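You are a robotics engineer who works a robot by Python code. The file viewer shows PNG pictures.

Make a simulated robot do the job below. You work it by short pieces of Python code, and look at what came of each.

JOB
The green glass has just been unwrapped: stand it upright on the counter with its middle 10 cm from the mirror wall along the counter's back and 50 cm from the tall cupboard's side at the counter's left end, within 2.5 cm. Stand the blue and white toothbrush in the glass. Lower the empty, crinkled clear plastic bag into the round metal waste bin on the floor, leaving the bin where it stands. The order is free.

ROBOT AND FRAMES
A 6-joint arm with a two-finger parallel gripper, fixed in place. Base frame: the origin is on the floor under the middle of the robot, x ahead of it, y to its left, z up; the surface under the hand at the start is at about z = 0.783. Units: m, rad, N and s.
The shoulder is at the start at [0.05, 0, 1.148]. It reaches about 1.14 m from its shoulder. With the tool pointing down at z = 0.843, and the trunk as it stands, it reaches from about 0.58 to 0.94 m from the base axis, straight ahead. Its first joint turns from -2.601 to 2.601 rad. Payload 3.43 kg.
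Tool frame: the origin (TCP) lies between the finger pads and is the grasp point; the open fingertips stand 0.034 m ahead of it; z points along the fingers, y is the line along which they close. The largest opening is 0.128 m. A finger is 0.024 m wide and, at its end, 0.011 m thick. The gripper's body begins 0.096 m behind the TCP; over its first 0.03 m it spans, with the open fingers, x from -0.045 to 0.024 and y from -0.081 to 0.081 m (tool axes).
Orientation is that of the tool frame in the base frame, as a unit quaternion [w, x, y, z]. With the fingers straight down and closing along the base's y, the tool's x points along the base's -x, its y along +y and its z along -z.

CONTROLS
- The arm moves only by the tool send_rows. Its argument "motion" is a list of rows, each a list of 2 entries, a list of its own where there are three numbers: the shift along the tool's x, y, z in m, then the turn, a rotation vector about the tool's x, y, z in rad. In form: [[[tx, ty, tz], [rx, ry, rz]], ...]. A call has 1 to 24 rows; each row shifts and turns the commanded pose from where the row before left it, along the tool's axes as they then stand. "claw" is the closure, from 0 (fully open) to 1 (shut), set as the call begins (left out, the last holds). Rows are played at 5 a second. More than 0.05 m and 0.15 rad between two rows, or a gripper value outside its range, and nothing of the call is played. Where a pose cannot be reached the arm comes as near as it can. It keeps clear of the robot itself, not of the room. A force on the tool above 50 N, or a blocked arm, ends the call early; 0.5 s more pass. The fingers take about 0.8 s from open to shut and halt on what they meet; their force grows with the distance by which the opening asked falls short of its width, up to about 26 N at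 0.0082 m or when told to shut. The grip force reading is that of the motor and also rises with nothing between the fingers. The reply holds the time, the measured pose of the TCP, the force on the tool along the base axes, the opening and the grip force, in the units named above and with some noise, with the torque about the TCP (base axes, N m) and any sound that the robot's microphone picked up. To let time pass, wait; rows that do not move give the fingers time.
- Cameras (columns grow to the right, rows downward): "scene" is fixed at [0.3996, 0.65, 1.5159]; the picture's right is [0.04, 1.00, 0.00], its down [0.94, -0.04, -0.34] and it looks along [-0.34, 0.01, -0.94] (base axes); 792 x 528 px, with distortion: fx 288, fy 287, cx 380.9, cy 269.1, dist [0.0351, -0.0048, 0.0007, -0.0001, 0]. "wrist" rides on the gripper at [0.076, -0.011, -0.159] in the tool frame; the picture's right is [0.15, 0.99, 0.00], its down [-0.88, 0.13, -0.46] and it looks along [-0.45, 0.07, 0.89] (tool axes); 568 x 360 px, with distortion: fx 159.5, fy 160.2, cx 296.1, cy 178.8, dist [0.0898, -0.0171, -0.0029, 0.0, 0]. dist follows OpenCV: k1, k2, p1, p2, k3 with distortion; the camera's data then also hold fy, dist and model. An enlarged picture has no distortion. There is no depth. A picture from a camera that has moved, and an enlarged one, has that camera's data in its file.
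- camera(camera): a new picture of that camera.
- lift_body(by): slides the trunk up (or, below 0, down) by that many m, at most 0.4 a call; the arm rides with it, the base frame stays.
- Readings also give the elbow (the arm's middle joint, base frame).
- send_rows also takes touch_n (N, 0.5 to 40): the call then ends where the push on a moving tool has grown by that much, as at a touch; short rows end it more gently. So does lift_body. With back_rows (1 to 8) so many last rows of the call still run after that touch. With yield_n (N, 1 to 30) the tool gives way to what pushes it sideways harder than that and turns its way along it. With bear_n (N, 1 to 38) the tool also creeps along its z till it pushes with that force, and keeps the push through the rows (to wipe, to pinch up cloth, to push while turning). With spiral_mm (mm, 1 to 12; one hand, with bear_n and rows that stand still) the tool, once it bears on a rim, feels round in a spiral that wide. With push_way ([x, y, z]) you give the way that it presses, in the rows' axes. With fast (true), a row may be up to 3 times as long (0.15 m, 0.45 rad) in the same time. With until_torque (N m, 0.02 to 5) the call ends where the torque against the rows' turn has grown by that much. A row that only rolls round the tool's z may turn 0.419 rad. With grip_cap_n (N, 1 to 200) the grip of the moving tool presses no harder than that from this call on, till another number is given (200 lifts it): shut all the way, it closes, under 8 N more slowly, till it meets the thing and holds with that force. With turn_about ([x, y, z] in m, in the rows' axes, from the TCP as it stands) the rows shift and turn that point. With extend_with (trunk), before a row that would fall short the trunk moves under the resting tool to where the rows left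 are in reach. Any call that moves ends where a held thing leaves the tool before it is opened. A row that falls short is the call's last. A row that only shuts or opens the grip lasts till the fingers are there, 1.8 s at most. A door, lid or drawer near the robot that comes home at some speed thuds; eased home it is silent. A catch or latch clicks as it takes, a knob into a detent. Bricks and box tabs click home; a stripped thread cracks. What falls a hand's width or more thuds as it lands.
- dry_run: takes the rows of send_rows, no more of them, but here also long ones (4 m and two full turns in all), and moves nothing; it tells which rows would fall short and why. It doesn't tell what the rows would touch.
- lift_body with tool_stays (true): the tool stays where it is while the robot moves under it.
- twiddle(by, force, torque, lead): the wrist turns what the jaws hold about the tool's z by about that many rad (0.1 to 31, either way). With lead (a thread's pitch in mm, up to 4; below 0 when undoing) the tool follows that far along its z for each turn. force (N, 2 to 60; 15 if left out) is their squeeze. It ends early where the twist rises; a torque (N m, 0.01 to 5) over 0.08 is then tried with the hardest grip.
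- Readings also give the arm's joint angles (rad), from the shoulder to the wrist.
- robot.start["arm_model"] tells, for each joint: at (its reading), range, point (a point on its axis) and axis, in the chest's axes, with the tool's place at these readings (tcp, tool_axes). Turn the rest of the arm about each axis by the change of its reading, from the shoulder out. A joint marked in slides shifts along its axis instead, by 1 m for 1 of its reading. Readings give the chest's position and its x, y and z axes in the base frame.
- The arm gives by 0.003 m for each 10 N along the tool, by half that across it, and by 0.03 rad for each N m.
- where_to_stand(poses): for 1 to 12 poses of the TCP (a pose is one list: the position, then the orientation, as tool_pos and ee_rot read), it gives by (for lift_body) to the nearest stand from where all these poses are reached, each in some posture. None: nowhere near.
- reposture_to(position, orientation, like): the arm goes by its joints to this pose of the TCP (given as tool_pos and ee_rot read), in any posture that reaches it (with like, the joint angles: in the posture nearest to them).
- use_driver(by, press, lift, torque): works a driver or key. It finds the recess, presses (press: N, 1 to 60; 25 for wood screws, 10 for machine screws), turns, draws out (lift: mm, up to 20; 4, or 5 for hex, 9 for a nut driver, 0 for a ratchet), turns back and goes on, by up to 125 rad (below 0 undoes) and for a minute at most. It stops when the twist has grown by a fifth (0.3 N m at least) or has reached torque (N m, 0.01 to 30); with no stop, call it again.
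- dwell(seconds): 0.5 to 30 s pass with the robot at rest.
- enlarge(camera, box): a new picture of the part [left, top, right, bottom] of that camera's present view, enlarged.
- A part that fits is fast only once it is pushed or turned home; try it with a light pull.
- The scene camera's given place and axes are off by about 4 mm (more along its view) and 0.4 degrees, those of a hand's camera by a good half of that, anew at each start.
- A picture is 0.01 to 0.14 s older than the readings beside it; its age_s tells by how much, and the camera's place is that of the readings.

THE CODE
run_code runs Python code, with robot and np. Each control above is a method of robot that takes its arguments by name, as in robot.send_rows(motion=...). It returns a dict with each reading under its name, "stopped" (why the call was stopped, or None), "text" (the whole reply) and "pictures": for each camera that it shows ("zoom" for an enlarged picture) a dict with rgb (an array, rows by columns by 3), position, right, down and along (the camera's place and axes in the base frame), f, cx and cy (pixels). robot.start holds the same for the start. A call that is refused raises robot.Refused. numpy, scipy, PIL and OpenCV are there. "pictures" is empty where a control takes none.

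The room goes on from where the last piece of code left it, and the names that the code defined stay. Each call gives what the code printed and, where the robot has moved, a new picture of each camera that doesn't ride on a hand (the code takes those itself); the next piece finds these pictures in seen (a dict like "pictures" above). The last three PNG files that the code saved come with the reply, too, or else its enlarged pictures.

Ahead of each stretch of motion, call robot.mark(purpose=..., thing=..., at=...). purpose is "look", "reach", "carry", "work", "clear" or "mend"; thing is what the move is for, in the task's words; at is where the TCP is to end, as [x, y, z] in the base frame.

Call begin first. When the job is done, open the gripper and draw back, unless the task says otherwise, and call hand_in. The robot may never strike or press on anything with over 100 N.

Request:
begin()

```text
The code runs in /workdir/runs/start0.
clock: 0.0
tool_pos: [-0.0707, 0.6288, 1.1111]
ee_rot: [0.0, 0.0, 1.0, 0.0]
contact_force: [1.0, -0.3, -0.1]
wrist_torque: [0.01, -0.01, 0.03]
gripper_width: 0.1283
grip_force: 0.0
joint angles: [-1.759, 1.885, 0.0, 0.155, 0.0, -1.885, 1.759]
elbow: [-0.0513, 0.538, 1.3275]
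trunk travel left (down, up): [-0.623, 0.087]
chest position: [-0.0, -0.0003, 1.1461]
chest axes: [[1.0, 0.0, 0.0002], [0.0, 1.0, -0.0001], [-0.0002, 0.0001, 1.0]]
at 0 s; pictures: scene
```

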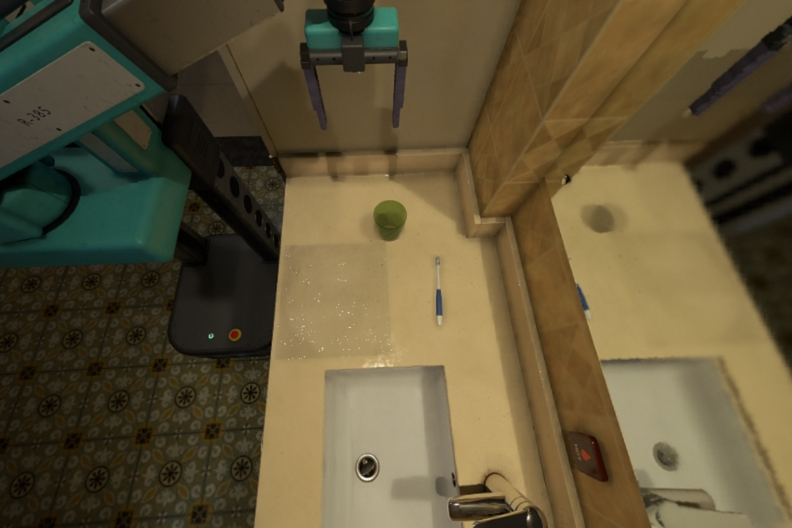

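```python
from PIL import Image
import cv2
s=robot.start
for k,v in s.items():
    if k!='pictures': print(k,':',v)
for k,v in s['pictures'].items():
    print(k,{a:(b if a!='rgb' else b.shape) for a,b in v.items()})
w=robot.camera(camera='wrist')
p=w['pictures']['wrist']
print({a:(b if a!='rgb' else b.shape) for a,b in p.items()})
Image.fromarray(p['rgb']).resize((1136,720),Image.LANCZOS).save('w.png')
sc=robot.camera(camera='scene')['pictures']['scene']
Image.fromarray(sc['rgb']).resize((1584,1056),Image.LANCZOS).save('s.png')
w0=p; s0=sc
```

```text
stopped : None
text : clock: 0.0
tool_pos: [-0.0707, 0.6288, 1.1111]
ee_rot: [0.0, 0.0, 1.0, 0.0]
contact_force: [1.0, -0.3, -0.1]
wrist_torque: [0.01, -0.01, 0.03]
gripper_width: 0.1283
grip_force: 0.0
joint angles: [-1.759, 1.885, 0.0, 0.155, 0.0, -1.885, 1.759]
elbow: [-0.0513, 0.538, 1.3275]
trunk travel left (down, up): [-0.623, 0.087]
chest position: [-0.0, -0.0003, 1.1461]
chest axes: [[1.0, 0.0, 0.0002], [0.0, 1.0, -0.0001], [-0.0002, 0.0001, 1.0]]
clock : 0.0
tool_pos : [-0.0707, 0.6288, 1.1111]
ee_rot : [0.0, 0.0, 1.0, 0.0]
contact_force : [1.0, -0.3, -0.1]
wrist_torque : [0.01, -0.01, 0.03]
gripper_width : 0.1283
grip_force : 0.0
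joint angles : [-1.759, 1.885, 0.0, 0.155, 0.0, -1.885, 1.759]
elbow : [-0.0513, 0.538, 1.3275]
trunk travel left (down, up) : [-0.623, 0.087]
chest position : [-0.0, -0.0003, 1.1461]
chest axes : [[1.0, 0.0, 0.0002], [0.0, 1.0, -0.0001], [-0.0002, 0.0001, 1.0]]
arm_model : {'at': [-1.75877, 1.88565, 0.0, 0.15464, 0.0, -1.88565, 1.75894], 'range': [[-2.56563, 2.56563], [0.66323, 2.40855], [0.0, 0.0], [0.0, 0.38397], [-2.86234, 2.86234], [-2.00713, 2.00713], [-3.00197, 3.00197]], 'point': [[0.0503, -0.0001, -0.1299], [0.0503, -0.0001, 0.0001], [-0.0208, 0.3736, 0.124], [-0.0518, 0.5366, 0.1781], [-0.0518, 0.5366, 0.1781], [-0.0696, 0.63, 0.2091], [-0.0696, 0.6301, 0.1441]], 'axis': [[-0.0002, 0.0001, -1.0], [0.9824, 0.1869, -0.0002], [0.0, 0.0, 0.0], [-0.1777, 0.9341, 0.3097], [-0.1777, 0.9341, 0.3097], [0.9824, 0.1869, -0.0002], [-0.0002, 0.0001, -1.0]], 'slides': [False, False, False, True, False, False, False], 'tcp': [-0.0696, 0.6301, -0.0369], 'tool_axes': [[-1.0, 0.0001, 0.0002], [0.0001, 1.0, 0.0001], [-0.0002, 0.0001, -1.0]]}
scene {'position': array([0.3996, 0.65  , 1.5159]), 'right': array([0.0431, 0.9991, 0.    ]), 'down': array([ 0.9381, -0.0405, -0.3439]), 'along': array([-0.3436,  0.0148, -0.939 ]), 'f': 288.0, 'cx': 380.9, 'cy': 269.1, 'fy': 287.0, 'dist': array([ 0.0351, -0.0048,  0.0007, -0.0001,  0.    ]), 'model': 'radial', 'age_s': 0.046, 'rgb': (528, 792, 3)}
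wrist {'position': array([-0.1464,  0.6189,  1.2701]), 'right': array([-1.465e-01,  9.892e-01,  7.000e-04]), 'down': array([0.8803, 0.1301, 0.4563]), 'along': array([ 0.4513,  0.0674, -0.8898]), 'f': 159.5, 'cx': 296.1, 'cy': 178.8, 'fy': 160.2, 'dist': array([ 0.0898, -0.0171, -0.0029,  0.    ,  0.    ]), 'model': 'radial', 'age_s': 0.033, 'rgb': (360, 568, 3)}
{'position': array([-0.1464,  0.6189,  1.2701]), 'right': array([-1.465e-01,  9.892e-01,  7.000e-04]), 'down': array([0.8803, 0.1301, 0.4563]), 'along': array([ 0.4513,  0.0674, -0.8898]), 'f': 159.5, 'cx': 296.1, 'cy': 178.8, 'fy': 160.2, 'dist': array([ 0.0898, -0.0171, -0.0029,  0.    ,  0.    ]), 'model': 'radial', 'age_s': 0.033, 'rgb': (360, 568, 3)}
at 0 s; pictures: w.png, s.png
```

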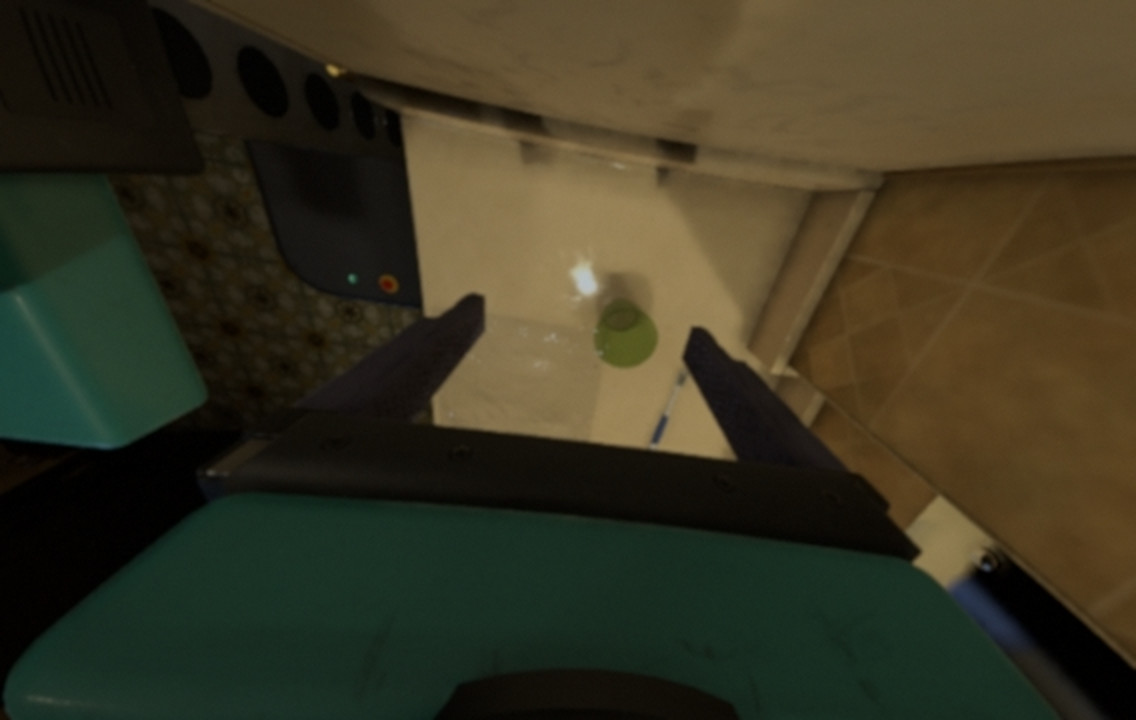

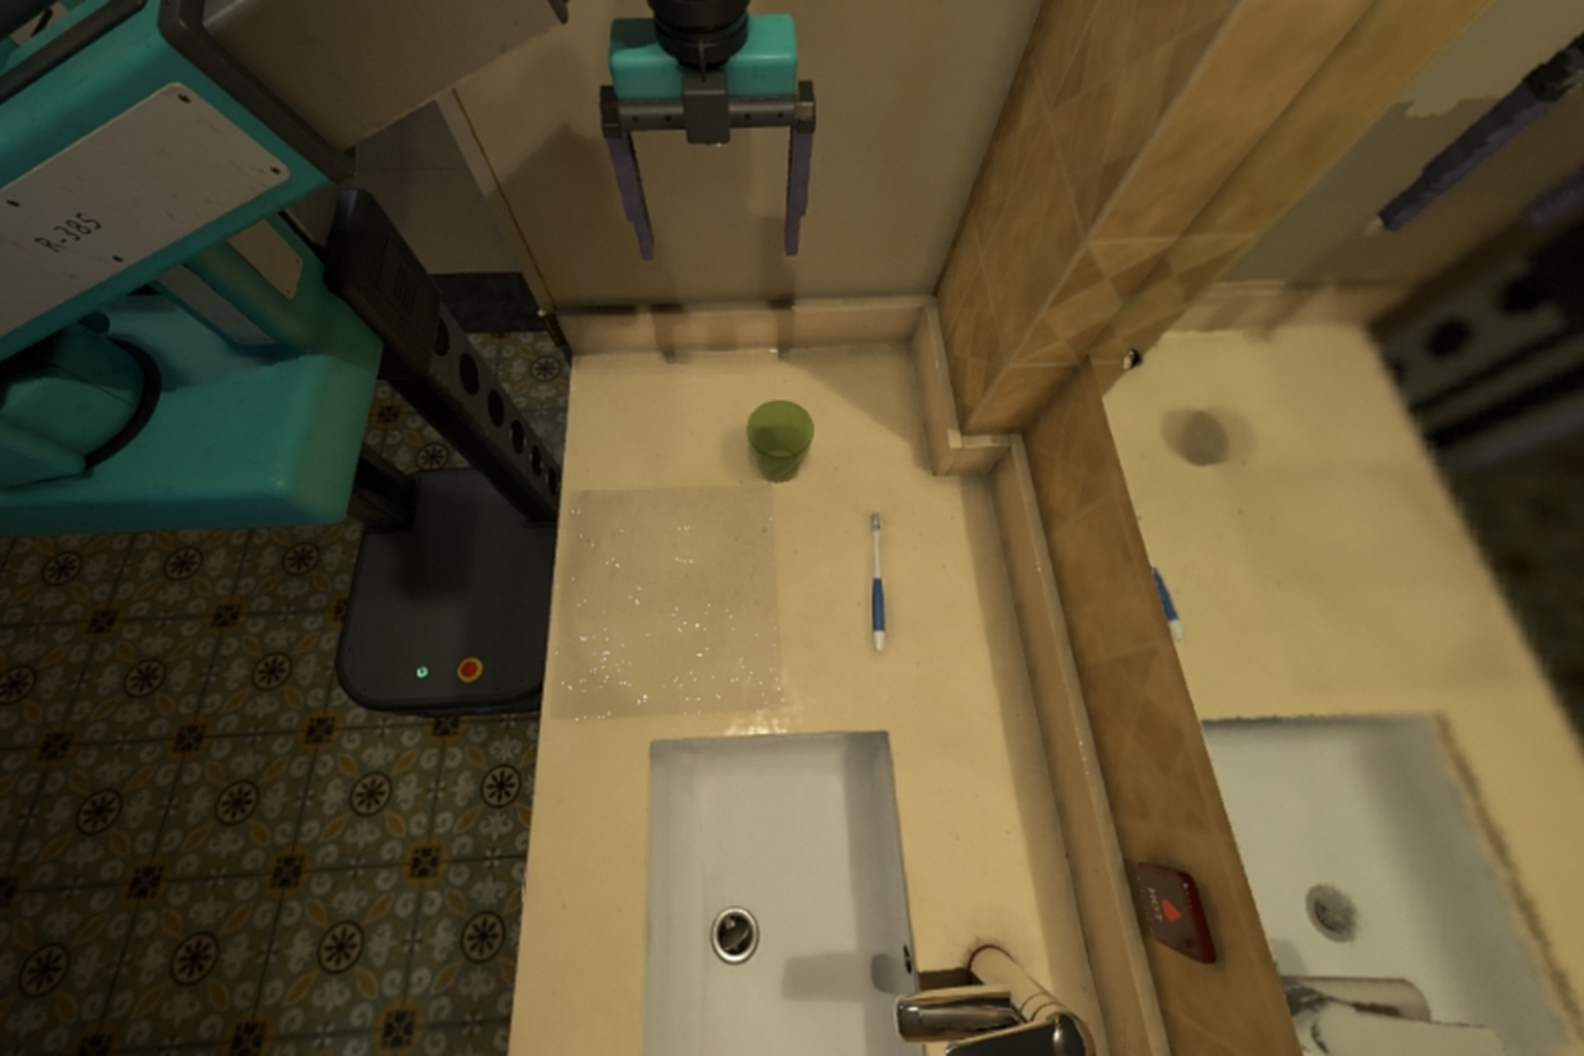

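```python
from scipy.spatial.transform import Rotation as Rot
def ray(p,u,v):
    fy=p.get('fy',p['f'])
    K=np.array([[p['f'],0,p['cx']],[0,fy,p['cy']],[0,0,1]],float)
    d=p.get('dist',None)
    if d is None: x,y=(u-p['cx'])/p['f'],(v-p['cy'])/fy
    else:
        x,y=cv2.undistortPointsIter(np.array([[[u,v]]],float),K,np.array(d,float),None,None,(3,100,1e-9))[0,0]
    r=np.array(p['along'])+x*np.array(p['right'])+y*np.array(p['down'])
    return np.array(p['position']),r/np.linalg.norm(r)
def onz(p,u,v,z):
    o,r=ray(p,u,v); return o+r*(z-o[2])/r[2]
def onax(p,u,v,ax,val):
    o,r=ray(p,u,v); return o+r*(val-o[ax])/r[ax]
def proj(p,P):
    P=np.atleast_2d(np.array(P,float))-np.array(p['position'])
    c=np.stack([P@np.array(p['right']),P@np.array(p['down']),P@np.array(p['along'])],1)
    fy=p.get('fy',p['f'])
    K=np.array([[p['f'],0,p['cx']],[0,fy,p['cy']],[0,0,1]],float)
    d=p.get('dist',None); d=np.zeros(5) if d is None else np.array(d,float)
    return cv2.projectPoints(c,np.zeros(3),np.zeros(3),K,d)[0][:,0]
def tri(*obs):
    A=np.zeros((3,3));b=np.zeros(3);L=[]
    for p,u,v in obs:
        o,r=ray(p,u,v);M=np.eye(3)-np.outer(r,r);A+=M;b+=M@o;L.append((o,M))
    X=np.linalg.solve(A,b)
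    return X,[float(np.linalg.norm(M@(X-o))) for o,M in L]
def zoom(cam,box,name,gain=1.0):
    z=robot.enlarge(camera=cam,box=box)['pictures']['zoom']
    im=z['rgb']
    if gain!=1: im=(255*(im/255.)**(1/gain)).astype(np.uint8)
    Image.fromarray(im).save(name)
    print(name,z['rgb'].shape,{a:b for a,b in z.items() if a!='rgb'})
    return z
np.set_printoptions(precision=4,suppress=True)
z1=zoom('scene',[340,130,540,330],'z1.png')
z2=zoom('scene',[260,220,460,400],'z2.png')
z3=zoom('scene',[0,0,300,300],'z3.png',1.6)
```

```text
z1.png (524, 792, 3) {'position': array([0.3996, 0.65  , 1.5159]), 'right': array([0.0431, 0.9991, 0.    ]), 'down': array([ 0.9381, -0.0405, -0.3439]), 'along': array([-0.3436,  0.0148, -0.939 ]), 'f': 756.1, 'cx': 242.8, 'cy': 363.6, 'age_s': 0.046}
z2.png (524, 792, 3) {'position': array([0.3996, 0.65  , 1.5159]), 'right': array([0.0431, 0.9991, 0.    ]), 'down': array([ 0.9381, -0.0405, -0.3439]), 'along': array([-0.3436,  0.0148, -0.939 ]), 'f': 840.1, 'cx': 456.1, 'cy': 143.6, 'age_s': 0.046}
z3.png (524, 792, 3) {'position': array([0.3996, 0.65  , 1.5159]), 'right': array([0.0431, 0.9991, 0.    ]), 'down': array([ 0.9381, -0.0405, -0.3439]), 'along': array([-0.3436,  0.0148, -0.939 ]), 'f': 512.9, 'cx': 713.3, 'cy': 468.7, 'age_s': 0.046}
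at 0 s; pictures: z1.png, z2.png, z3.png
```

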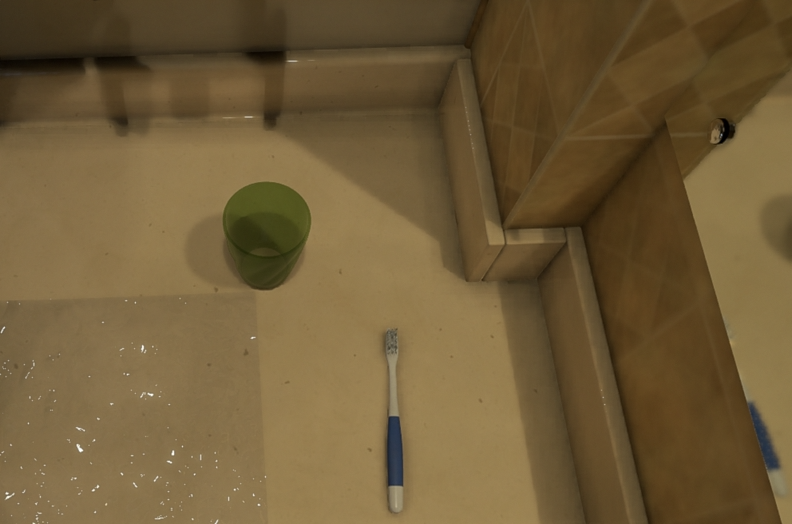

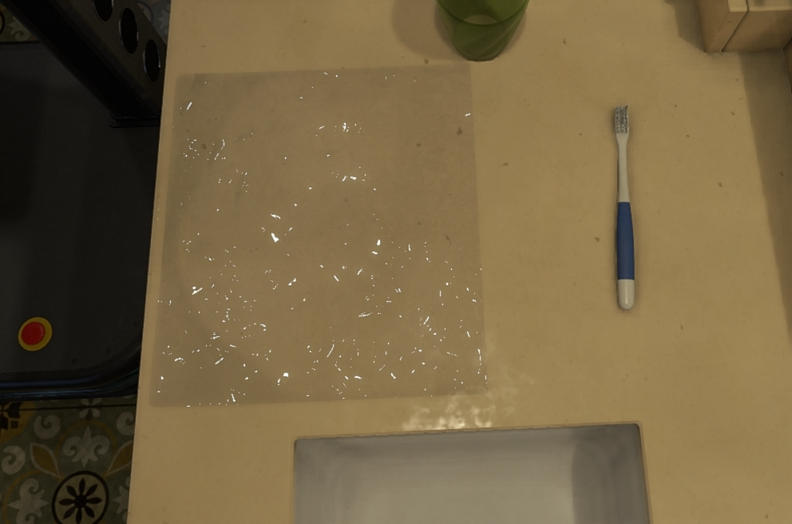

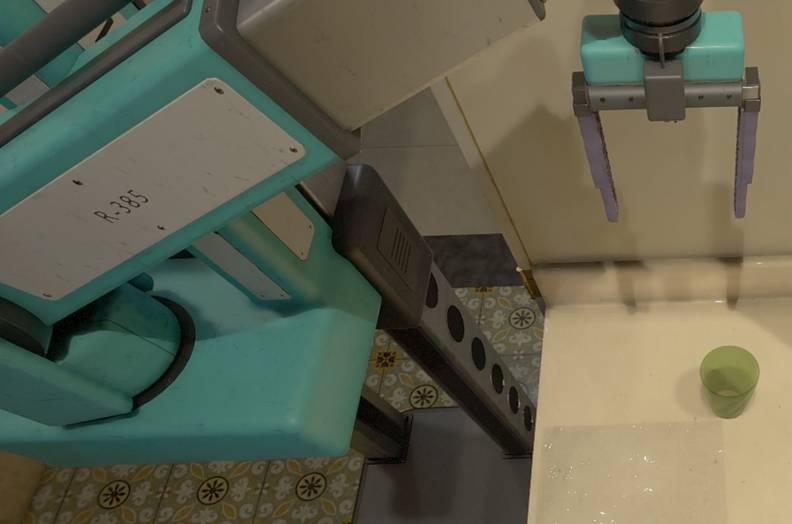

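```python
z4=zoom('scene',[0,250,400,528],'z4.png',1.8)
z5=zoom('wrist',[0,0,284,300],'z5.png',2.2)
z6=zoom('wrist',[284,60,568,360],'z6.png',1.5)
Z=0.783
for n,(u,v) in dict(front_left=(286,178),front_near=(255,527),backsplash_corner=(457,170),pillar=(467,237),pillar2=(495,237),back_near=(549,520),sink1=(325,370),sink2=(444,366),sink3=(322,527),sink4=(461,527),tap=(493,485)).items():
    print(n,onz(s0,u,v,Z))
```

```text
z4.png (524, 792, 3) {'position': array([0.3996, 0.65  , 1.5159]), 'right': array([0.0431, 0.9991, 0.    ]), 'down': array([ 0.9381, -0.0405, -0.3439]), 'along': array([-0.3436,  0.0148, -0.939 ]), 'f': 553.8, 'cx': 728.3, 'cy': 36.7, 'age_s': 0.046}
z5.png (357, 568, 3) {'position': array([-0.1464,  0.6189,  1.2701]), 'right': array([-0.1465,  0.9892,  0.0007]), 'down': array([0.8803, 0.1301, 0.4563]), 'along': array([ 0.4513,  0.0674, -0.8898]), 'f': 203.3, 'cx': 351.6, 'cy': 209.0, 'age_s': 0.033}
z6.png (357, 568, 3) {'position': array([-0.1464,  0.6189,  1.2701]), 'right': array([-0.1465,  0.9892,  0.0007]), 'down': array([0.8803, 0.1301, 0.4563]), 'along': array([ 0.4513,  0.0674, -0.8898]), 'f': 202.5, 'cx': 217.5, 'cy': 143.3, 'age_s': 0.033}
front_left [-0.1772  0.3858  0.783 ]
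front_near [0.6693 0.3871 0.783 ]
backsplash_corner [-0.1847  0.91    0.783 ]
pillar [0.0453 0.908  0.783 ]
pillar2 [0.0488 0.986  0.783 ]
back_near [0.6824 0.9751 0.783 ]
sink1 [0.3829 0.5171 0.783 ]
sink2 [0.3861 0.8021 0.783 ]
sink3 [0.6766 0.5202 0.783 ]
sink4 [0.6882 0.7978 0.783 ]
tap [0.6224 0.8747 0.783 ]
at 0 s; pictures: z4.png, z5.png, z6.png
```

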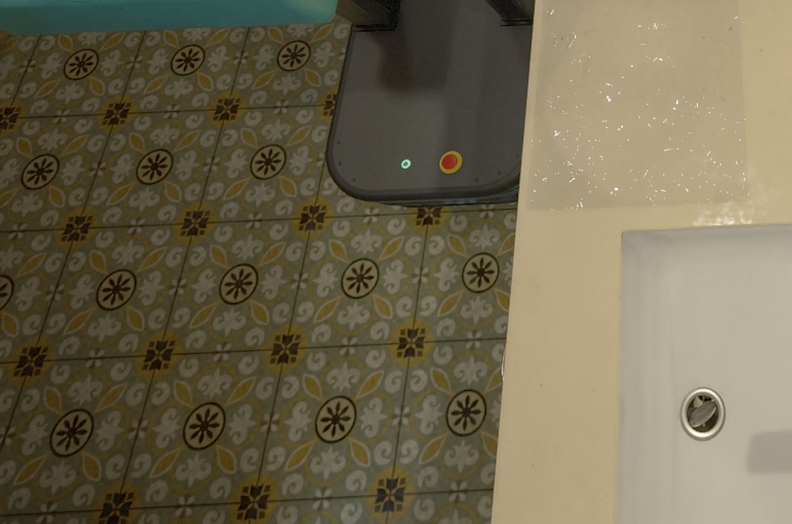

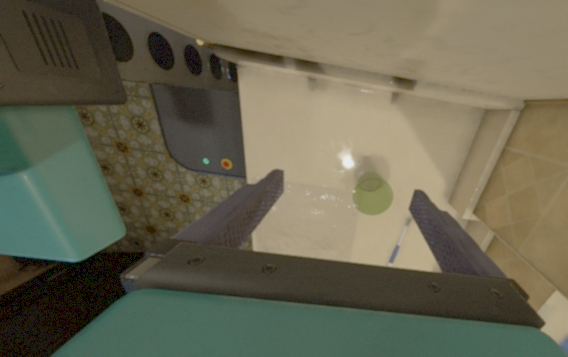

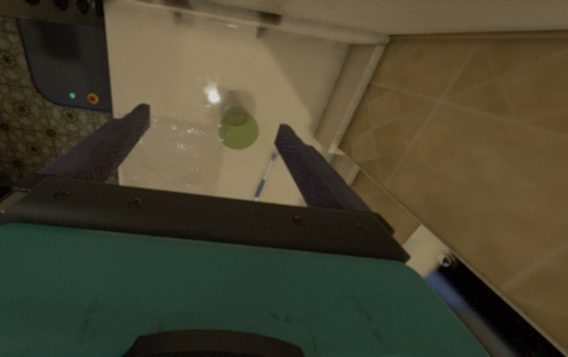

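```python
za=zoom('scene',[420,135,540,250],'za.png',1.4)
zb=zoom('scene',[350,185,450,255],'zb.png',1.4)
zc=zoom('scene',[390,250,490,335],'zc.png',1.4)
```

```text
za.png (524, 792, 3) {'position': array([0.3996, 0.65  , 1.5159]), 'right': array([0.0431, 0.9991, 0.    ]), 'down': array([ 0.9381, -0.0405, -0.3439]), 'along': array([-0.3436,  0.0148, -0.939 ]), 'f': 1316.1, 'cx': -53.0, 'cy': 610.7, 'age_s': 0.046}
zb.png (524, 792, 3) {'position': array([0.3996, 0.65  , 1.5159]), 'right': array([0.0431, 0.9991, 0.    ]), 'down': array([ 0.9381, -0.0405, -0.3439]), 'along': array([-0.3436,  0.0148, -0.939 ]), 'f': 2153.9, 'cx': 253.3, 'cy': 629.3, 'age_s': 0.046}
zc.png (524, 792, 3) {'position': array([0.3996, 0.65  , 1.5159]), 'right': array([0.0431, 0.9991, 0.    ]), 'down': array([ 0.9381, -0.0405, -0.3439]), 'along': array([-0.3436,  0.0148, -0.939 ]), 'f': 1771.8, 'cx': 34.1, 'cy': 117.7, 'age_s': 0.046}
at 0 s; pictures: za.png, zb.png, zc.png
```

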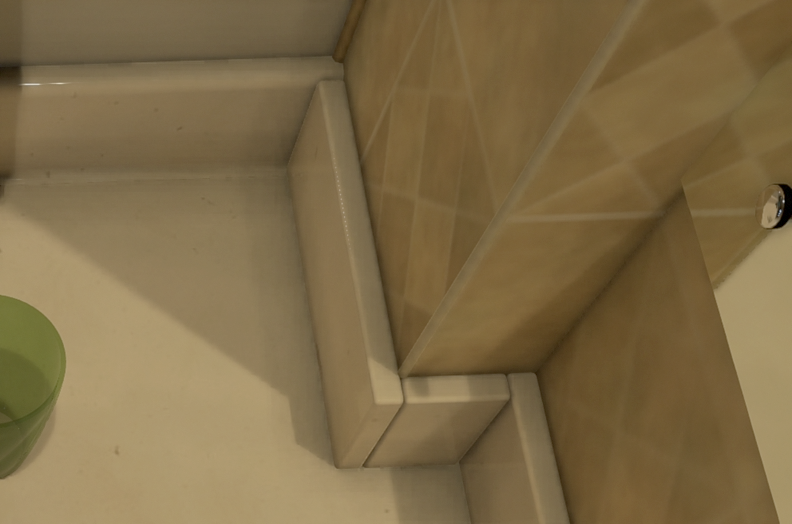

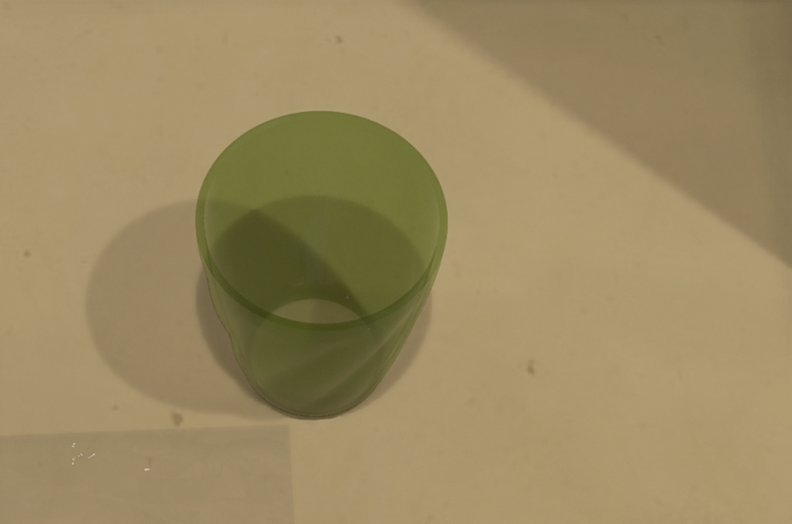

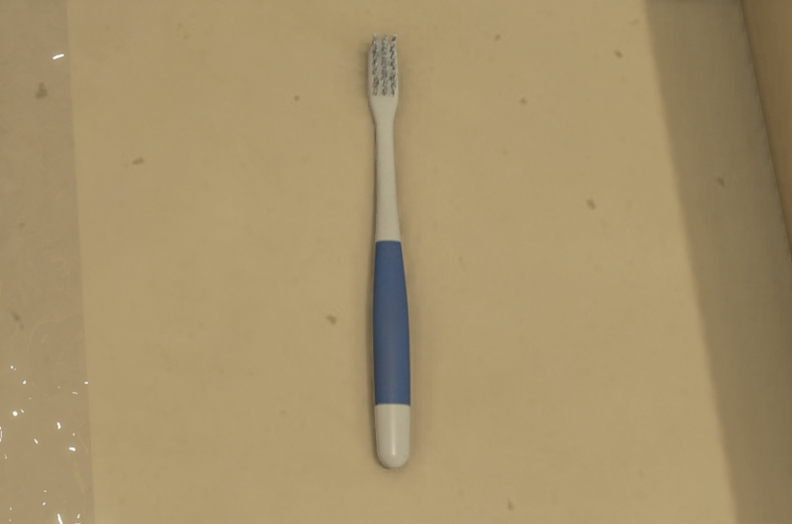

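```python
b=onz(za,335,467,Z);print('pillar splash bottom corner',b)
print('top corner by y',onax(za,375,404,1,b[1]),'by x',onax(za,375,404,0,b[0]))
b2=onz(za,460,463,Z);print('inner corner bottom',b2,onax(za,511,401,1,b2[1]),onax(za,511,401,0,b2[0]))
b3=onz(za,288,168,Z);print('left inner corner',b3,onax(za,318,82,1,b3[1]),onax(za,318,82,0,b3[0]))
for H in (0.85,0.86):
    print(H,'wall corner',onz(za,537,373,H),'wall',onz(za,568,523,H),'cupboard',onz(za,330,57,H),onz(za,25,66,H),'pillar',onz(za,401,376,H))
# glass
print('base',onz(zb,312,419,Z),onz(zb,245,358,Z),onz(zb,381,358,Z))
for H in (0.87,0.88,0.89,0.90):
    pts=np.array([onz(zb,u,v,H) for u,v in [(320,111),(196,220),(448,220),(320,330)]])
    print(H,pts.mean(0),pts[3,0]-pts[0,0],pts[2,1]-pts[1,1])
print('brush',[onz(zc,u,v,Z+0.006) for u,v in [(383,38),(388,241),(392,404),(393,467)]])
print('w',onz(zc,373,340,Z+.006),onz(zc,410,340,Z+.006))
print('bag',[onz(z2,u,v,Z) for u,v in [(178,74),(470,64),(487,392),(150,406)]])
wz=zoom('wrist',[270,120,370,230],'wz.png',1.3)
wz2=zoom('wrist',[340,60,460,220],'wz2.png',1.3)
zd=zoom('scene',[460,300,640,420],'zd.png',1.4)
```

```text
pillar splash bottom corner [0.0473 0.9051 0.783 ]
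top corner by y [0.048  0.9051 0.8635] by x [0.0473 0.9056 0.8622]
inner corner bottom [0.0479 0.9827 0.783 ] [0.0482 0.9827 0.8612] [0.0479 0.983  0.8607]
left inner corner [-0.1772  0.9057  0.783 ] [-0.1797  0.9057  0.861 ] [-0.1772  0.9047  0.8637]
0.85 wall corner [0.0247 1.0069 0.85  ] wall [0.1192 1.0054 0.85  ] cupboard [-0.2088  0.9204  0.85  ] [-0.21    0.7259  0.85  ] pillar [0.0233 0.9282 0.85  ]
0.86 wall corner [0.0303 1.0016 0.86  ] wall [0.1234 1.0001 0.86  ] cupboard [-0.1997  0.9164  0.86  ] [-0.2008  0.7247  0.86  ] pillar [0.0289 0.924  0.86  ]
base [0.0483 0.6872 0.783 ] [0.0216 0.6631 0.783 ] [0.0239 0.7148 0.783 ]
0.87 [0.0144 0.6899 0.87  ] 0.08593837748623151 0.08641954504750493
0.88 [0.0204 0.6892 0.88  ] 0.08460785608220256 0.08508157407603101
0.89 [0.0264 0.6886 0.89  ] 0.08327733467817355 0.08374360310455697
0.9 [0.0323 0.688  0.9   ] 0.08194681327414466 0.08240563213308305
brush [array([0.1026, 0.8179, 0.789 ]), array([0.196 , 0.8097, 0.789 ]), array([0.2656, 0.8035, 0.789 ]), array([0.2914, 0.801 , 0.789 ])]
w [0.2385 0.7986 0.789 ] [0.2392 0.8141 0.789 ]
bag [array([0.049 , 0.3984, 0.783 ]), array([0.0505, 0.6784, 0.783 ]), array([0.3541, 0.6779, 0.783 ]), array([0.3532, 0.3965, 0.783 ])]
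wz.png (357, 568, 3) {'position': array([-0.1464,  0.6189,  1.2701]), 'right': array([-0.1465,  0.9892,  0.0007]), 'down': array([0.8803, 0.1301, 0.4563]), 'along': array([ 0.4513,  0.0674, -0.8898]), 'f': 527.1, 'cx': 207.1, 'cy': 190.2, 'age_s': 0.033}
wz2.png (357, 568, 3) {'position': array([-0.1464,  0.6189,  1.2701]), 'right': array([-0.1465,  0.9892,  0.0007]), 'down': array([0.8803, 0.1301, 0.4563]), 'along': array([ 0.4513,  0.0674, -0.8898]), 'f': 372.5, 'cx': 56.3, 'cy': 262.4, 'age_s': 0.033}
zd.png (524, 792, 3) {'position': array([0.3996, 0.65  , 1.5159]), 'right': array([0.0431, 0.9991, 0.    ]), 'down': array([ 0.9381, -0.0405, -0.3439]), 'along': array([-0.3436,  0.0148, -0.939 ]), 'f': 1262.6, 'cx': -330.1, 'cy': -132.2, 'age_s': 0.046}
at 0 s; pictures: wz.png, wz2.png, zd.png
```

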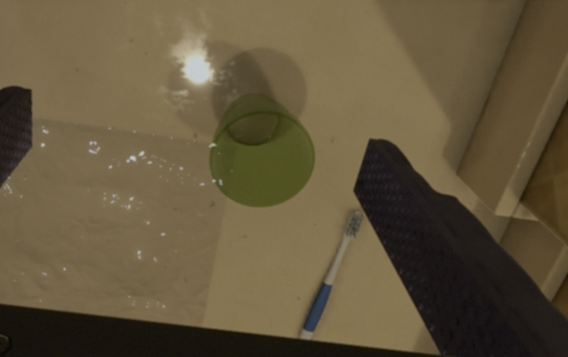

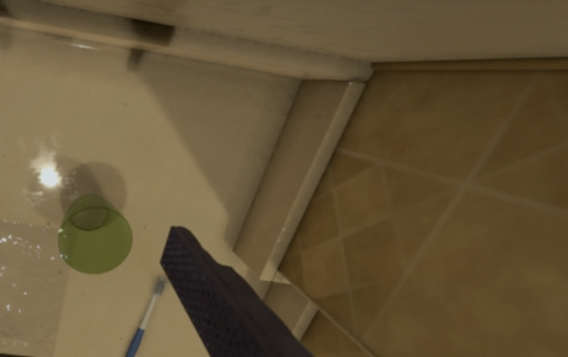

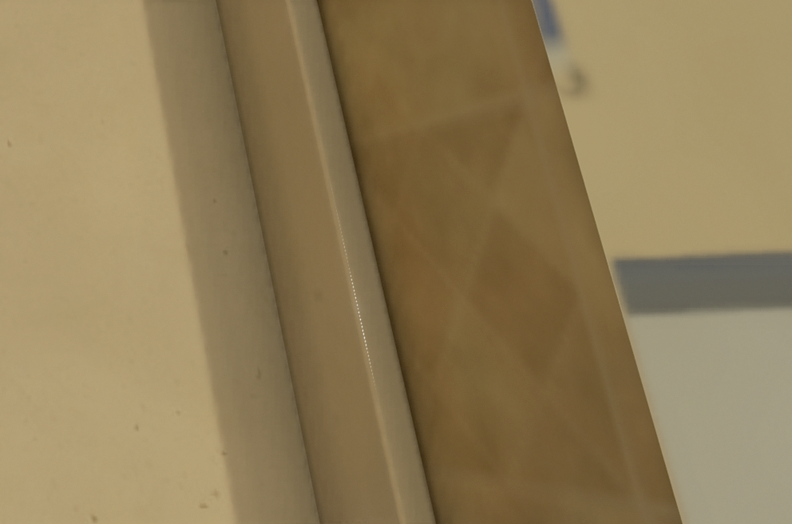

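```python
print('splash foot',onz(zd,218,0,Z),onz(zd,320,523,Z),'wall',onz(zd,319,0,0.863),onz(zd,436,523,0.863))
print('corner tri',tri((za,288,168),(wz2,301,79)), onz(wz2,301,79,Z))
print('pillar tri',tri((za,335,467),(wz,456,173)),onz(wz,456,173,Z))
print('pillar top tri',tri((za,375,404),(wz,496,215)))
print('brush blue start',tri((zc,388,241),(wz,327,284)),onz(wz,327,284,Z+.008))
print('brush blue end',tri((zc,392,404),(wz,308,330)))
print('spot',tri((zb,531,368),(wz,332,140)),onz(zb,531,368,Z),onz(wz,332,140,Z))
print('spot',tri((zc,41,91),(wz,212,204)),onz(zc,41,91,Z),onz(wz,212,204,Z))
for H in (0.88,0.885,0.89):
    pts=np.array([onz(wz,u,v,H) for u,v in [(262,111),(209,159),(315,158),(262,207)]])
    print(H,pts.mean(0),np.linalg.norm(pts[3]-pts[0]),np.linalg.norm(pts[2]-pts[1]))
print('cupboard',onz(wz2,372,63,0.863),onz(wz2,175,27,0.863))
```

```text
splash foot [0.2292 0.984  0.783 ] [0.5081 0.9833 0.783 ] wall [0.2501 1.001  0.863 ] [0.4986 1.0006 0.863 ]
corner tri (array([-0.181 ,  0.9074,  0.7781]), [4.086331221342102e-05, 4.0863312213461754e-05]) [-0.1807  0.9045  0.783 ]
pillar tri (array([0.0454, 0.9066, 0.7792]), [0.00014165028674827817, 0.00014165028674843834]) [0.0439 0.9045 0.783 ]
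pillar top tri (array([0.0471, 0.9065, 0.8629]), [0.0010914091597596619, 0.0010914091597594333])
brush blue start (array([0.1961, 0.8085, 0.7882]), [0.001391515941932673, 0.0013915159419327187]) [0.1941 0.8059 0.791 ]
brush blue end (array([0.2656, 0.8027, 0.7879]), [0.0010441997366022358, 0.0010441997366023022])
spot (array([0.0287, 0.7716, 0.7791]), [0.00038074268070056313, 0.0003807426807006704]) [0.0305 0.7713 0.783 ] [0.0273 0.77   0.783 ]
spot (array([0.1178, 0.6644, 0.7797]), [0.000813653493244131, 0.0008136534932442281]) [0.119  0.6651 0.783 ] [0.1161 0.6633 0.783 ]
0.88 [0.0177 0.6883 0.88  ] 0.08480575390156148 0.08550249491345187
0.885 [0.0156 0.6874 0.885 ] 0.08371877935783471 0.08440659008246683
0.89 [0.0135 0.6865 0.89  ] 0.08263180481410798 0.08331068525148178
cupboard [-0.1982  0.9192  0.863 ] [-0.1988  0.7227  0.863 ]
at 0 s; pictures: none, as the robot has not moved
```

```python
from scipy.spatial.transform import Slerp
last=dict(robot.start)
def Rq(q): return Rot.from_quat([q[1],q[2],q[3],q[0]])
def qR(R): q=R.as_quat(); return [float(q[3]),float(q[0]),float(q[1]),float(q[2])]
R0=Rq([0,0,1,0])
def ori(yaw,tilt):
    # yaw (deg) about base z from start orientation; tilt>0 leans tool z toward -x_tool side
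    return Rot.from_euler('z',yaw,degrees=True)*Rot.from_euler('y',-tilt,degrees=True)*R0
def cur(): return np.array(last['tool_pos'],float),Rq(last['ee_rot'])
def plan(wps,start=None,v=0.04,w=0.12,blend=0.35,ease=(2,3)):
    p0,r0=start or cur()
    P=[np.array(p0,float)]+[np.array(a,float) for a,_ in wps]; Rs=[r0]
    for _,b in wps: Rs.append(b if b is not None else Rs[-1])
    c=[max(np.linalg.norm(P[i+1]-P[i])/v,(Rs[i].inv()*Rs[i+1]).magnitude()/w,1e-3) for i in range(len(P)-1)]
    T=np.r_[0,np.cumsum(c)]; sl=Slerp(T,Rot.concatenate(Rs)); P=np.array(P)
    def lin(t): 
        t=min(max(t,0),T[-1]); return np.array([np.interp(t,T,P[:,k]) for k in range(3)]),sl(t)
    def mix(a,b,s): return a[0]*(1-s)+b[0]*s, a[1]*Rot.from_rotvec((a[1].inv()*b[1]).as_rotvec()*s)
    def at(t):
        for i in range(1,len(T)-1):
            d=blend*min(c[i-1],c[i])
            if d>0 and abs(t-T[i])<d:
                s=(t-T[i]+d)/(2*d); A,B,C=lin(T[i]-d),lin(T[i]),lin(T[i]+d)
                return mix(mix(A,B,s),mix(B,C,s),s)
        return lin(t)
    n=1
    while True:
        sp=np.array([min(1,(i+1)/(ease[0]+1),(n-i)/(ease[1]+1)) for i in range(n)])
        if sp.sum()>=T[-1]: break
        n+=1
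    ts=np.cumsum(sp)/sp.sum()*T[-1]
    poses=[at(t) for t in ts]; rows=[]; p,r=p0,r0
    for q,s in poses:
        rows.append([[float(x) for x in r.inv().apply(q-p)],[float(x) for x in (r.inv()*s).as_rotvec()]]); p,r=q,s
    return rows,poses
def show(r):
    print({k:r.get(k) for k in ('stopped','clock','tool_pos','ee_rot','contact_force','wrist_torque','gripper_width','grip_force','joint angles','chest position')})
def send(rows,verbose=False,**kw):
    global last
    r=robot.send_rows(motion=rows,**kw); last=r
    print(r['text']) if verbose else show(r)
    for l in r['text'].split('\n'):
        if not verbose and ('sound' in l or 'short' in l or 'heard' in l): print('!!',l)
    return r
def claw_for(wd): return float(np.clip(1-wd/0.128,0,1))
STILL=[[0,0,0],[0,0,0]]
def hull(p,R,wd=0.128):
    h=wd/2
    pts=[[sx*0.012,sy*(h+t),z] for sx in(-1,1) for sy in(-1,1) for t,z in((0,0.034),(0.011,0.034),(0.017,0),(0.017,-0.09))]
    pts+=[[x,sy*0.085,z] for x in(-0.045,0.03) for sy in(-1,1) for z in(-0.096,-0.17)]
    pts+=[[0.10,y,z] for y in(-0.04,0.02) for z in(-0.14,-0.19)]
    pts+=[[sx*0.05,sy*0.05,-0.28] for sx in(-1,1) for sy in(-1,1)]
    return p+R.apply(pts)
def ext(poses,wd=0.128):
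    H=np.vstack([hull(p,R,wd) for p,R in poses]); print('min',H.min(0),'max',H.max(0))
    m=H[:,0]<0.06
    if m.any(): print(' max y beside pillar',H[m,1].max())
G=np.array([0.020,0.6885,0.880])
Rg=ori(42,25); zt=Rg.apply([0,0,1]); print(zt)
grasp=G+0.012*zt
rows,poses=plan([(grasp-0.10*zt,Rg)])
print(len(rows)); ext(poses)
print(robot.dry_run(motion=rows)['text'])
Rp=ori(62,25); GT=np.array([0.303,0.899,0.880]); place=GT+0.012*Rp.apply([0,0,1])
ext([(place,Rp)],0.11)
print(robot.where_to_stand(poses=[list(map(float,grasp))+qR(Rg),list(map(float,place))+qR(Rp)])['text'])
```

```text
[ 0.3141  0.2828 -0.9063]
10
min [-0.1754  0.517   0.9239] max [0.0613 0.7362 1.3856]
 max y beside pillar 0.736242633318064
would fall short: row 2, 3, 4, 5, 6, 7, 8, 9, 10 (row 2: the arm would meet the robot's body; short by 0.01 m and 0.052 rad; no clear posture reaches the last pose from here; it does with the tool turned by [-0.175, 0.192, 0.0] rad about the base axes; with extend_with the robot looks for a place from which the rows are in reach)
min [0.1838 0.7338 0.8332] max [0.3805 0.9568 1.144 ]
by: 0.0
at 0 s; pictures: scene
```

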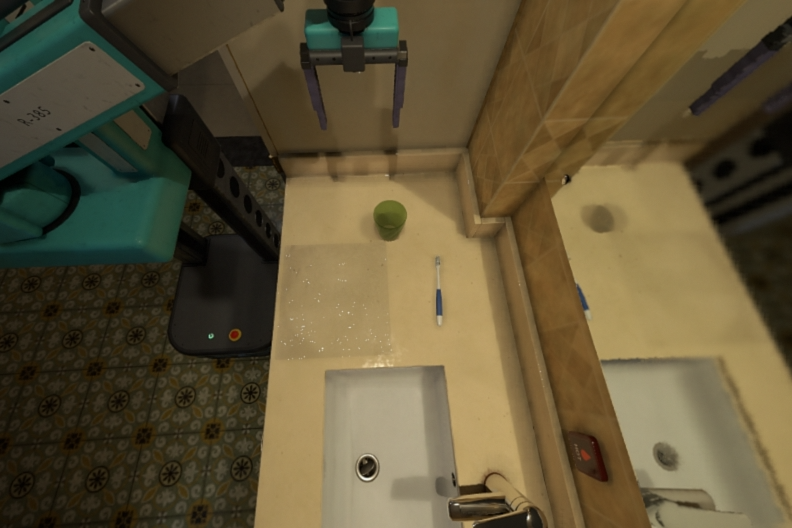

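```python
def longrows(wps,start=None):
    p,r=start or cur(); rows=[]
    for q,s in wps:
        q=np.array(q,float)
        rows.append([[float(x) for x in r.inv().apply(q-p)],[float(x) for x in (r.inv()*s).as_rotvec()]]); p,r=q,s
    return rows
def arm(p,R,sz=None):
    sz=last['chest position'][2] if sz is None else sz
    wv=p-0.246*R.apply([0,0,1])-np.array([0.0503,0,sz]); L=np.linalg.norm(wv)
    return dict(j1=round(-np.arctan2(wv[1],wv[0]),3),el=round(np.degrees(np.arcsin(wv[2]/L)),1),ext=round(L-0.52,3),j5=round(np.arccos(wv@R.apply([0,0,1])/L),2))
for yaw,t in [(60,25),(60,20),(70,20),(75,20),(50,15),(42,10)]:
    Rg=ori(yaw,t); zt=Rg.apply([0,0,1]); grasp=G+0.012*zt
    rows,poses=plan([(grasp-0.08*zt,Rg),(grasp,Rg)])
    print(yaw,t,len(rows),arm(grasp-0.08*zt,Rg),arm(grasp,Rg),robot.dry_run(motion=rows)['text'])
```

```text
60 25 14 {'j1': np.float64(-1.738), 'el': np.float64(1.8), 'ext': np.float64(0.062), 'j5': np.float64(1.27)} {'j1': np.float64(-1.702), 'el': np.float64(-5.1), 'ext': np.float64(0.091), 'j5': np.float64(1.14)} would fall short: row 3, 4, 5, 6, 7, 8, 9, 10, 11 (row 3: the arm would meet the robot's body; short by 0.014 m and 0.087 rad; another posture of the arm reaches the last pose; with extend_with the robot looks for a place from which the rows are in reach)
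60 20 14 {'j1': np.float64(-1.711), 'el': np.float64(2.8), 'ext': np.float64(0.082), 'j5': np.float64(1.34)} {'j1': np.float64(-1.684), 'el': np.float64(-4.2), 'ext': np.float64(0.105), 'j5': np.float64(1.22)} every row is in reach
70 20 16 {'j1': np.float64(-1.684), 'el': np.float64(2.8), 'ext': np.float64(0.072), 'j5': np.float64(1.31)} {'j1': np.float64(-1.665), 'el': np.float64(-4.3), 'ext': np.float64(0.098), 'j5': np.float64(1.18)} every row is in reach
75 20 16 {'j1': np.float64(-1.67), 'el': np.float64(2.8), 'ext': np.float64(0.068), 'j5': np.float64(1.29)} {'j1': np.float64(-1.654), 'el': np.float64(-4.3), 'ext': np.float64(0.095), 'j5': np.float64(1.17)} every row is in reach
50 15 13 {'j1': np.float64(-1.702), 'el': np.float64(3.4), 'ext': np.float64(0.113), 'j5': np.float64(1.45)} {'j1': np.float64(-1.678), 'el': np.float64(-3.6), 'ext': np.float64(0.127), 'j5': np.float64(1.33)} every row is in reach
42 10 11 {'j1': np.float64(-1.679), 'el': np.float64(3.8), 'ext': np.float64(0.137), 'j5': np.float64(1.53)} {'j1': np.float64(-1.662), 'el': np.float64(-3.1), 'ext': np.float64(0.145), 'j5': np.float64(1.41)} every row is in reach
at 0 s; pictures: scene
```

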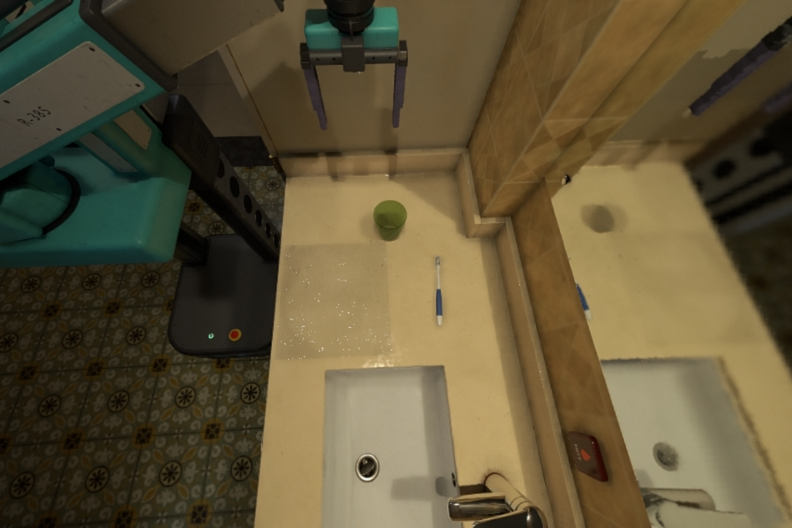

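```python
Rg=ori(62,20); zt=Rg.apply([0,0,1]); grasp=G+0.012*zt
place=GT+0.012*zt
print(arm(place,Rg),arm(place+[0,0,0.04],Rg)); ext([(place,Rg)],0.11)
rows,poses=plan([(grasp-0.075*zt,Rg)])
d=robot.dry_run(motion=rows)['text']; print(d); ext(poses)
if d.startswith('every'):
    robot.mark(purpose='reach',thing='green glass',at=[float(x) for x in grasp])
    send(rows,claw=0.0)
    print('want',poses[-1][0],qR(Rg))
    w1=robot.camera(camera='wrist')['pictures']['wrist']
    Image.fromarray(w1['rgb']).resize((1136,720),Image.LANCZOS).save('w.png')
    wz=zoom('wrist',[210,100,380,230],'wz.png',1.3)
    def circ(c,r,n=48):
        a=np.linspace(0,2*np.pi,n,endpoint=False); return np.array(c)+np.stack([r*np.cos(a),r*np.sin(a),0*a],1)
    def overlay(p,sets,name,gain=1.3,sc=2):
        im=(255*(p['rgb']/255.)**(1/gain)).astype(np.uint8); im=cv2.resize(im,None,fx=sc,fy=sc,interpolation=cv2.INTER_CUBIC)
        for S in sets:
            for u,v in proj(p,S):
                if abs(u)<1e4 and abs(v)<1e4: cv2.circle(im,(int(round((u+.5)*sc-.5)),int(round((v+.5)*sc-.5))),2,(255,0,0),-1)
        Image.fromarray(im).save(name)
    overlay(wz,[circ(G,0.0425),circ([G[0],G[1],0.781],0.026)],'wz.png')
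```

```text
{'j1': np.float64(-1.317), 'el': np.float64(-3.1), 'ext': np.float64(0.337), 'j5': np.float64(1.18)} {'j1': np.float64(-1.317), 'el': np.float64(-0.4), 'ext': np.float64(0.336), 'j5': np.float64(1.22)}
min [0.1893 0.7435 0.8327] max [0.3844 0.9538 1.1489]
every row is in reach
min [-0.1706  0.5103  0.9031] max [0.0894 0.7319 1.3859]
 max y beside pillar 0.7318987814408311
{'stopped': None, 'clock': 2.8, 'tool_pos': [0.0104, 0.6718, 0.9386], 'ee_rot': [0.151, -0.506, 0.845, 0.088], 'contact_force': [-0.4, -0.6, -0.1], 'wrist_torque': [-0.02, 0.0, -0.01], 'gripper_width': 0.1283, 'grip_force': 0.2, 'joint angles': [-1.703, 1.607, 0.0, 0.084, -0.209, -1.328, 0.646], 'chest position': [-0.0001, -0.0003, 1.1461]}
want [0.0099 0.6695 0.9392] [0.14884553972260353, -0.5072134892679038, 0.844145003359987, 0.08943542313721486]
wz.png (357, 568, 3) {'position': array([-0.0397,  0.5542,  1.062 ]), 'right': array([-0.9371,  0.3448, -0.0533]), 'down': array([0.1994, 0.6548, 0.729 ]), 'along': array([ 0.2862,  0.6726, -0.6825]), 'f': 448.1, 'cx': 286.9, 'cy': 215.1, 'age_s': 0.022}
at 3 s; pictures: scene, w.png, wz.png
```

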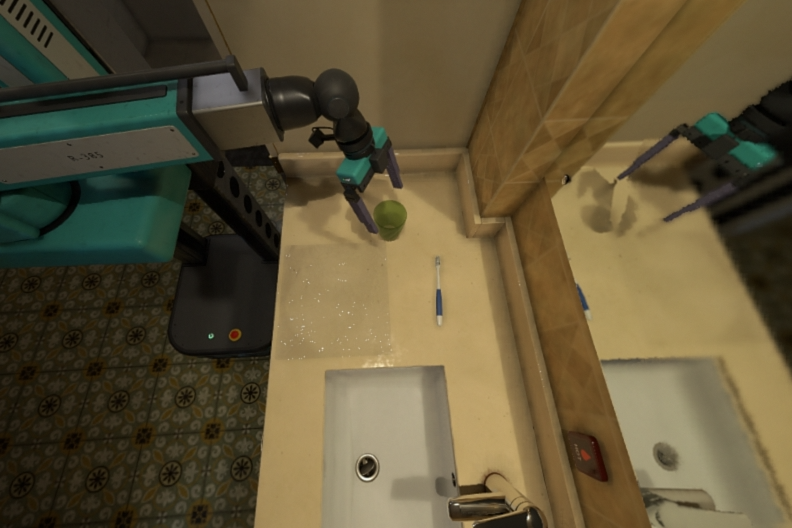

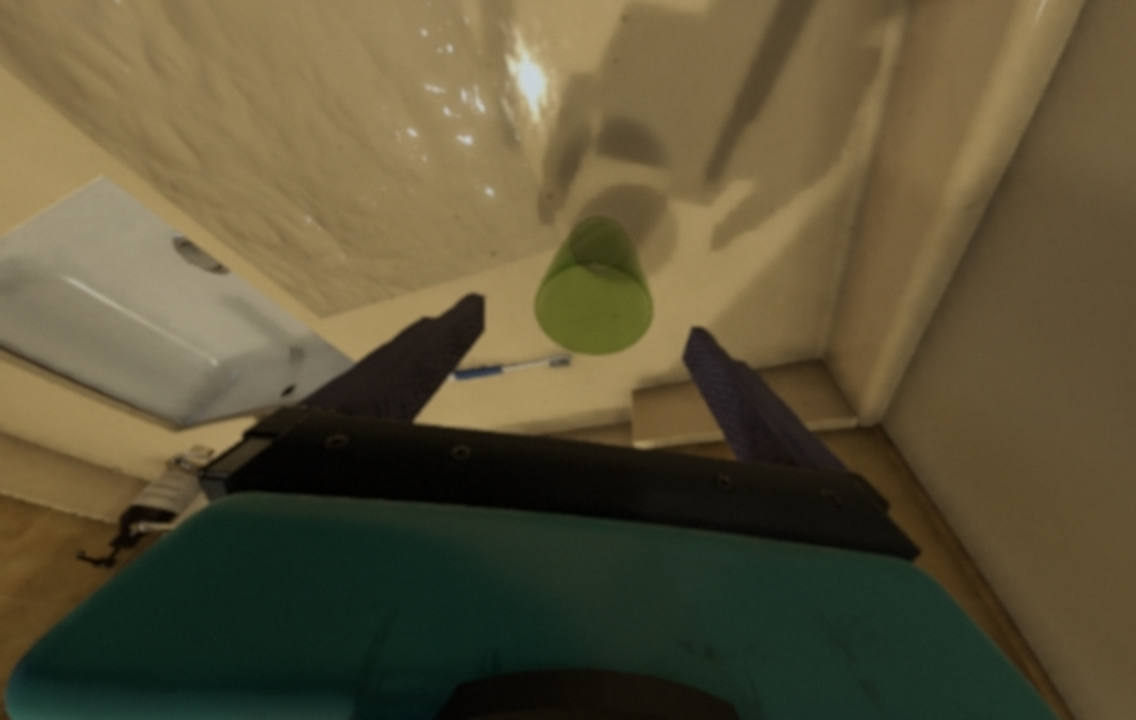

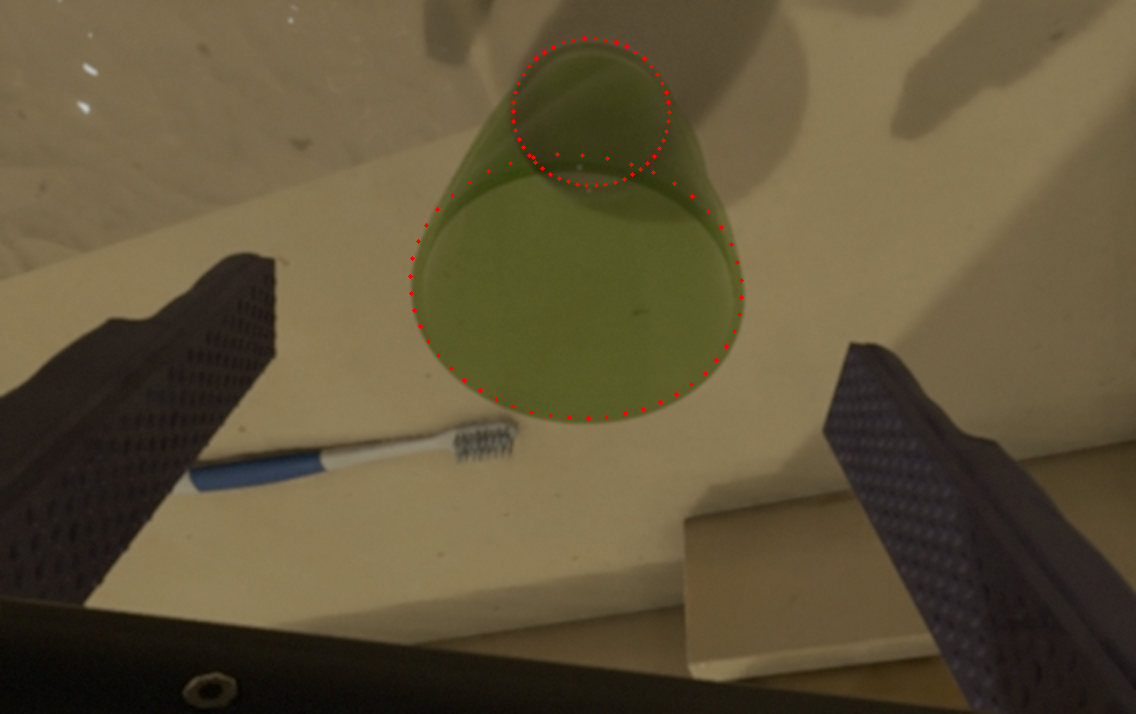

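```python
cmd=poses[-1]
G=np.array([0.020,0.689,0.881]); grasp=G+0.012*zt
rows,poses=plan([(grasp,Rg)],start=cmd,v=0.025,ease=(1,2))
send(rows,claw=claw_for(0.112)); cmd=poses[-1]; print('want',cmd[0])
send([STILL],claw=1.0,grip_cap_n=16,verbose=True)
w2=robot.camera(camera='wrist')['pictures']['wrist']
wz=zoom('wrist',[210,100,380,230],'wz.png',1.3)
overlay(wz,[circ(G,0.0425),circ([G[0],G[1],0.781],0.026)],'wz.png')
zs=zoom('scene',[330,160,450,260],'zs.png',1.3)
```

```text
{'stopped': None, 'clock': 4.4, 'tool_pos': [0.0239, 0.6945, 0.8689], 'ee_rot': [0.151, -0.506, 0.845, 0.088], 'contact_force': [-0.4, 0.9, 0.1], 'wrist_torque': [-0.01, -0.03, 0.01], 'gripper_width': 0.1121, 'grip_force': 0.0, 'joint angles': [-1.679, 1.494, 0.0, 0.106, -0.211, -1.211, 0.646], 'chest position': [-0.0, -0.0004, 1.1461]}
want [0.0219 0.6926 0.8697]
clock: 5.9
tool_pos: [0.0238, 0.6942, 0.869]
ee_rot: [0.151, -0.506, 0.845, 0.087]
contact_force: [-0.3, -0.1, 1.5]
mean force: [-0.23, 0.24, 0.28]
wrist_torque: [-0.06, 0.01, -0.05]
gripper_width: 0.0843
grip_force: 14.9
joint angles: [-1.679, 1.494, 0.0, 0.106, -0.211, -1.213, 0.646]
elbow: [-0.0067, 0.5227, 1.1077]
joints allow a turn about the tool's z of: [2.269, -3.665]
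trunk travel left (down, up): [-0.623, 0.087]
chest position: [-0.0001, -0.0004, 1.1461]
chest axes: [[1.0, 0.0, 0.0003], [0.0, 1.0, 0.0], [-0.0003, 0.0, 1.0]]
wz.png (357, 568, 3) {'position': array([-0.0273,  0.5777,  0.992 ]), 'right': array([-0.9366,  0.3462, -0.0541]), 'down': array([0.2006, 0.6562, 0.7274]), 'along': array([ 0.2874,  0.6704, -0.684 ]), 'f': 448.1, 'cx': 286.9, 'cy': 215.1, 'age_s': 0.023}
zs.png (524, 792, 3) {'position': array([0.3996, 0.65  , 1.5159]), 'right': array([0.0431, 0.9991, 0.    ]), 'down': array([ 0.9381, -0.0405, -0.3439]), 'along': array([-0.3436,  0.0148, -0.939 ]), 'f': 1509.7, 'cx': 348.5, 'cy': 571.5, 'age_s': 0.036}
at 6 s; pictures: scene, wz.png, zs.png
```

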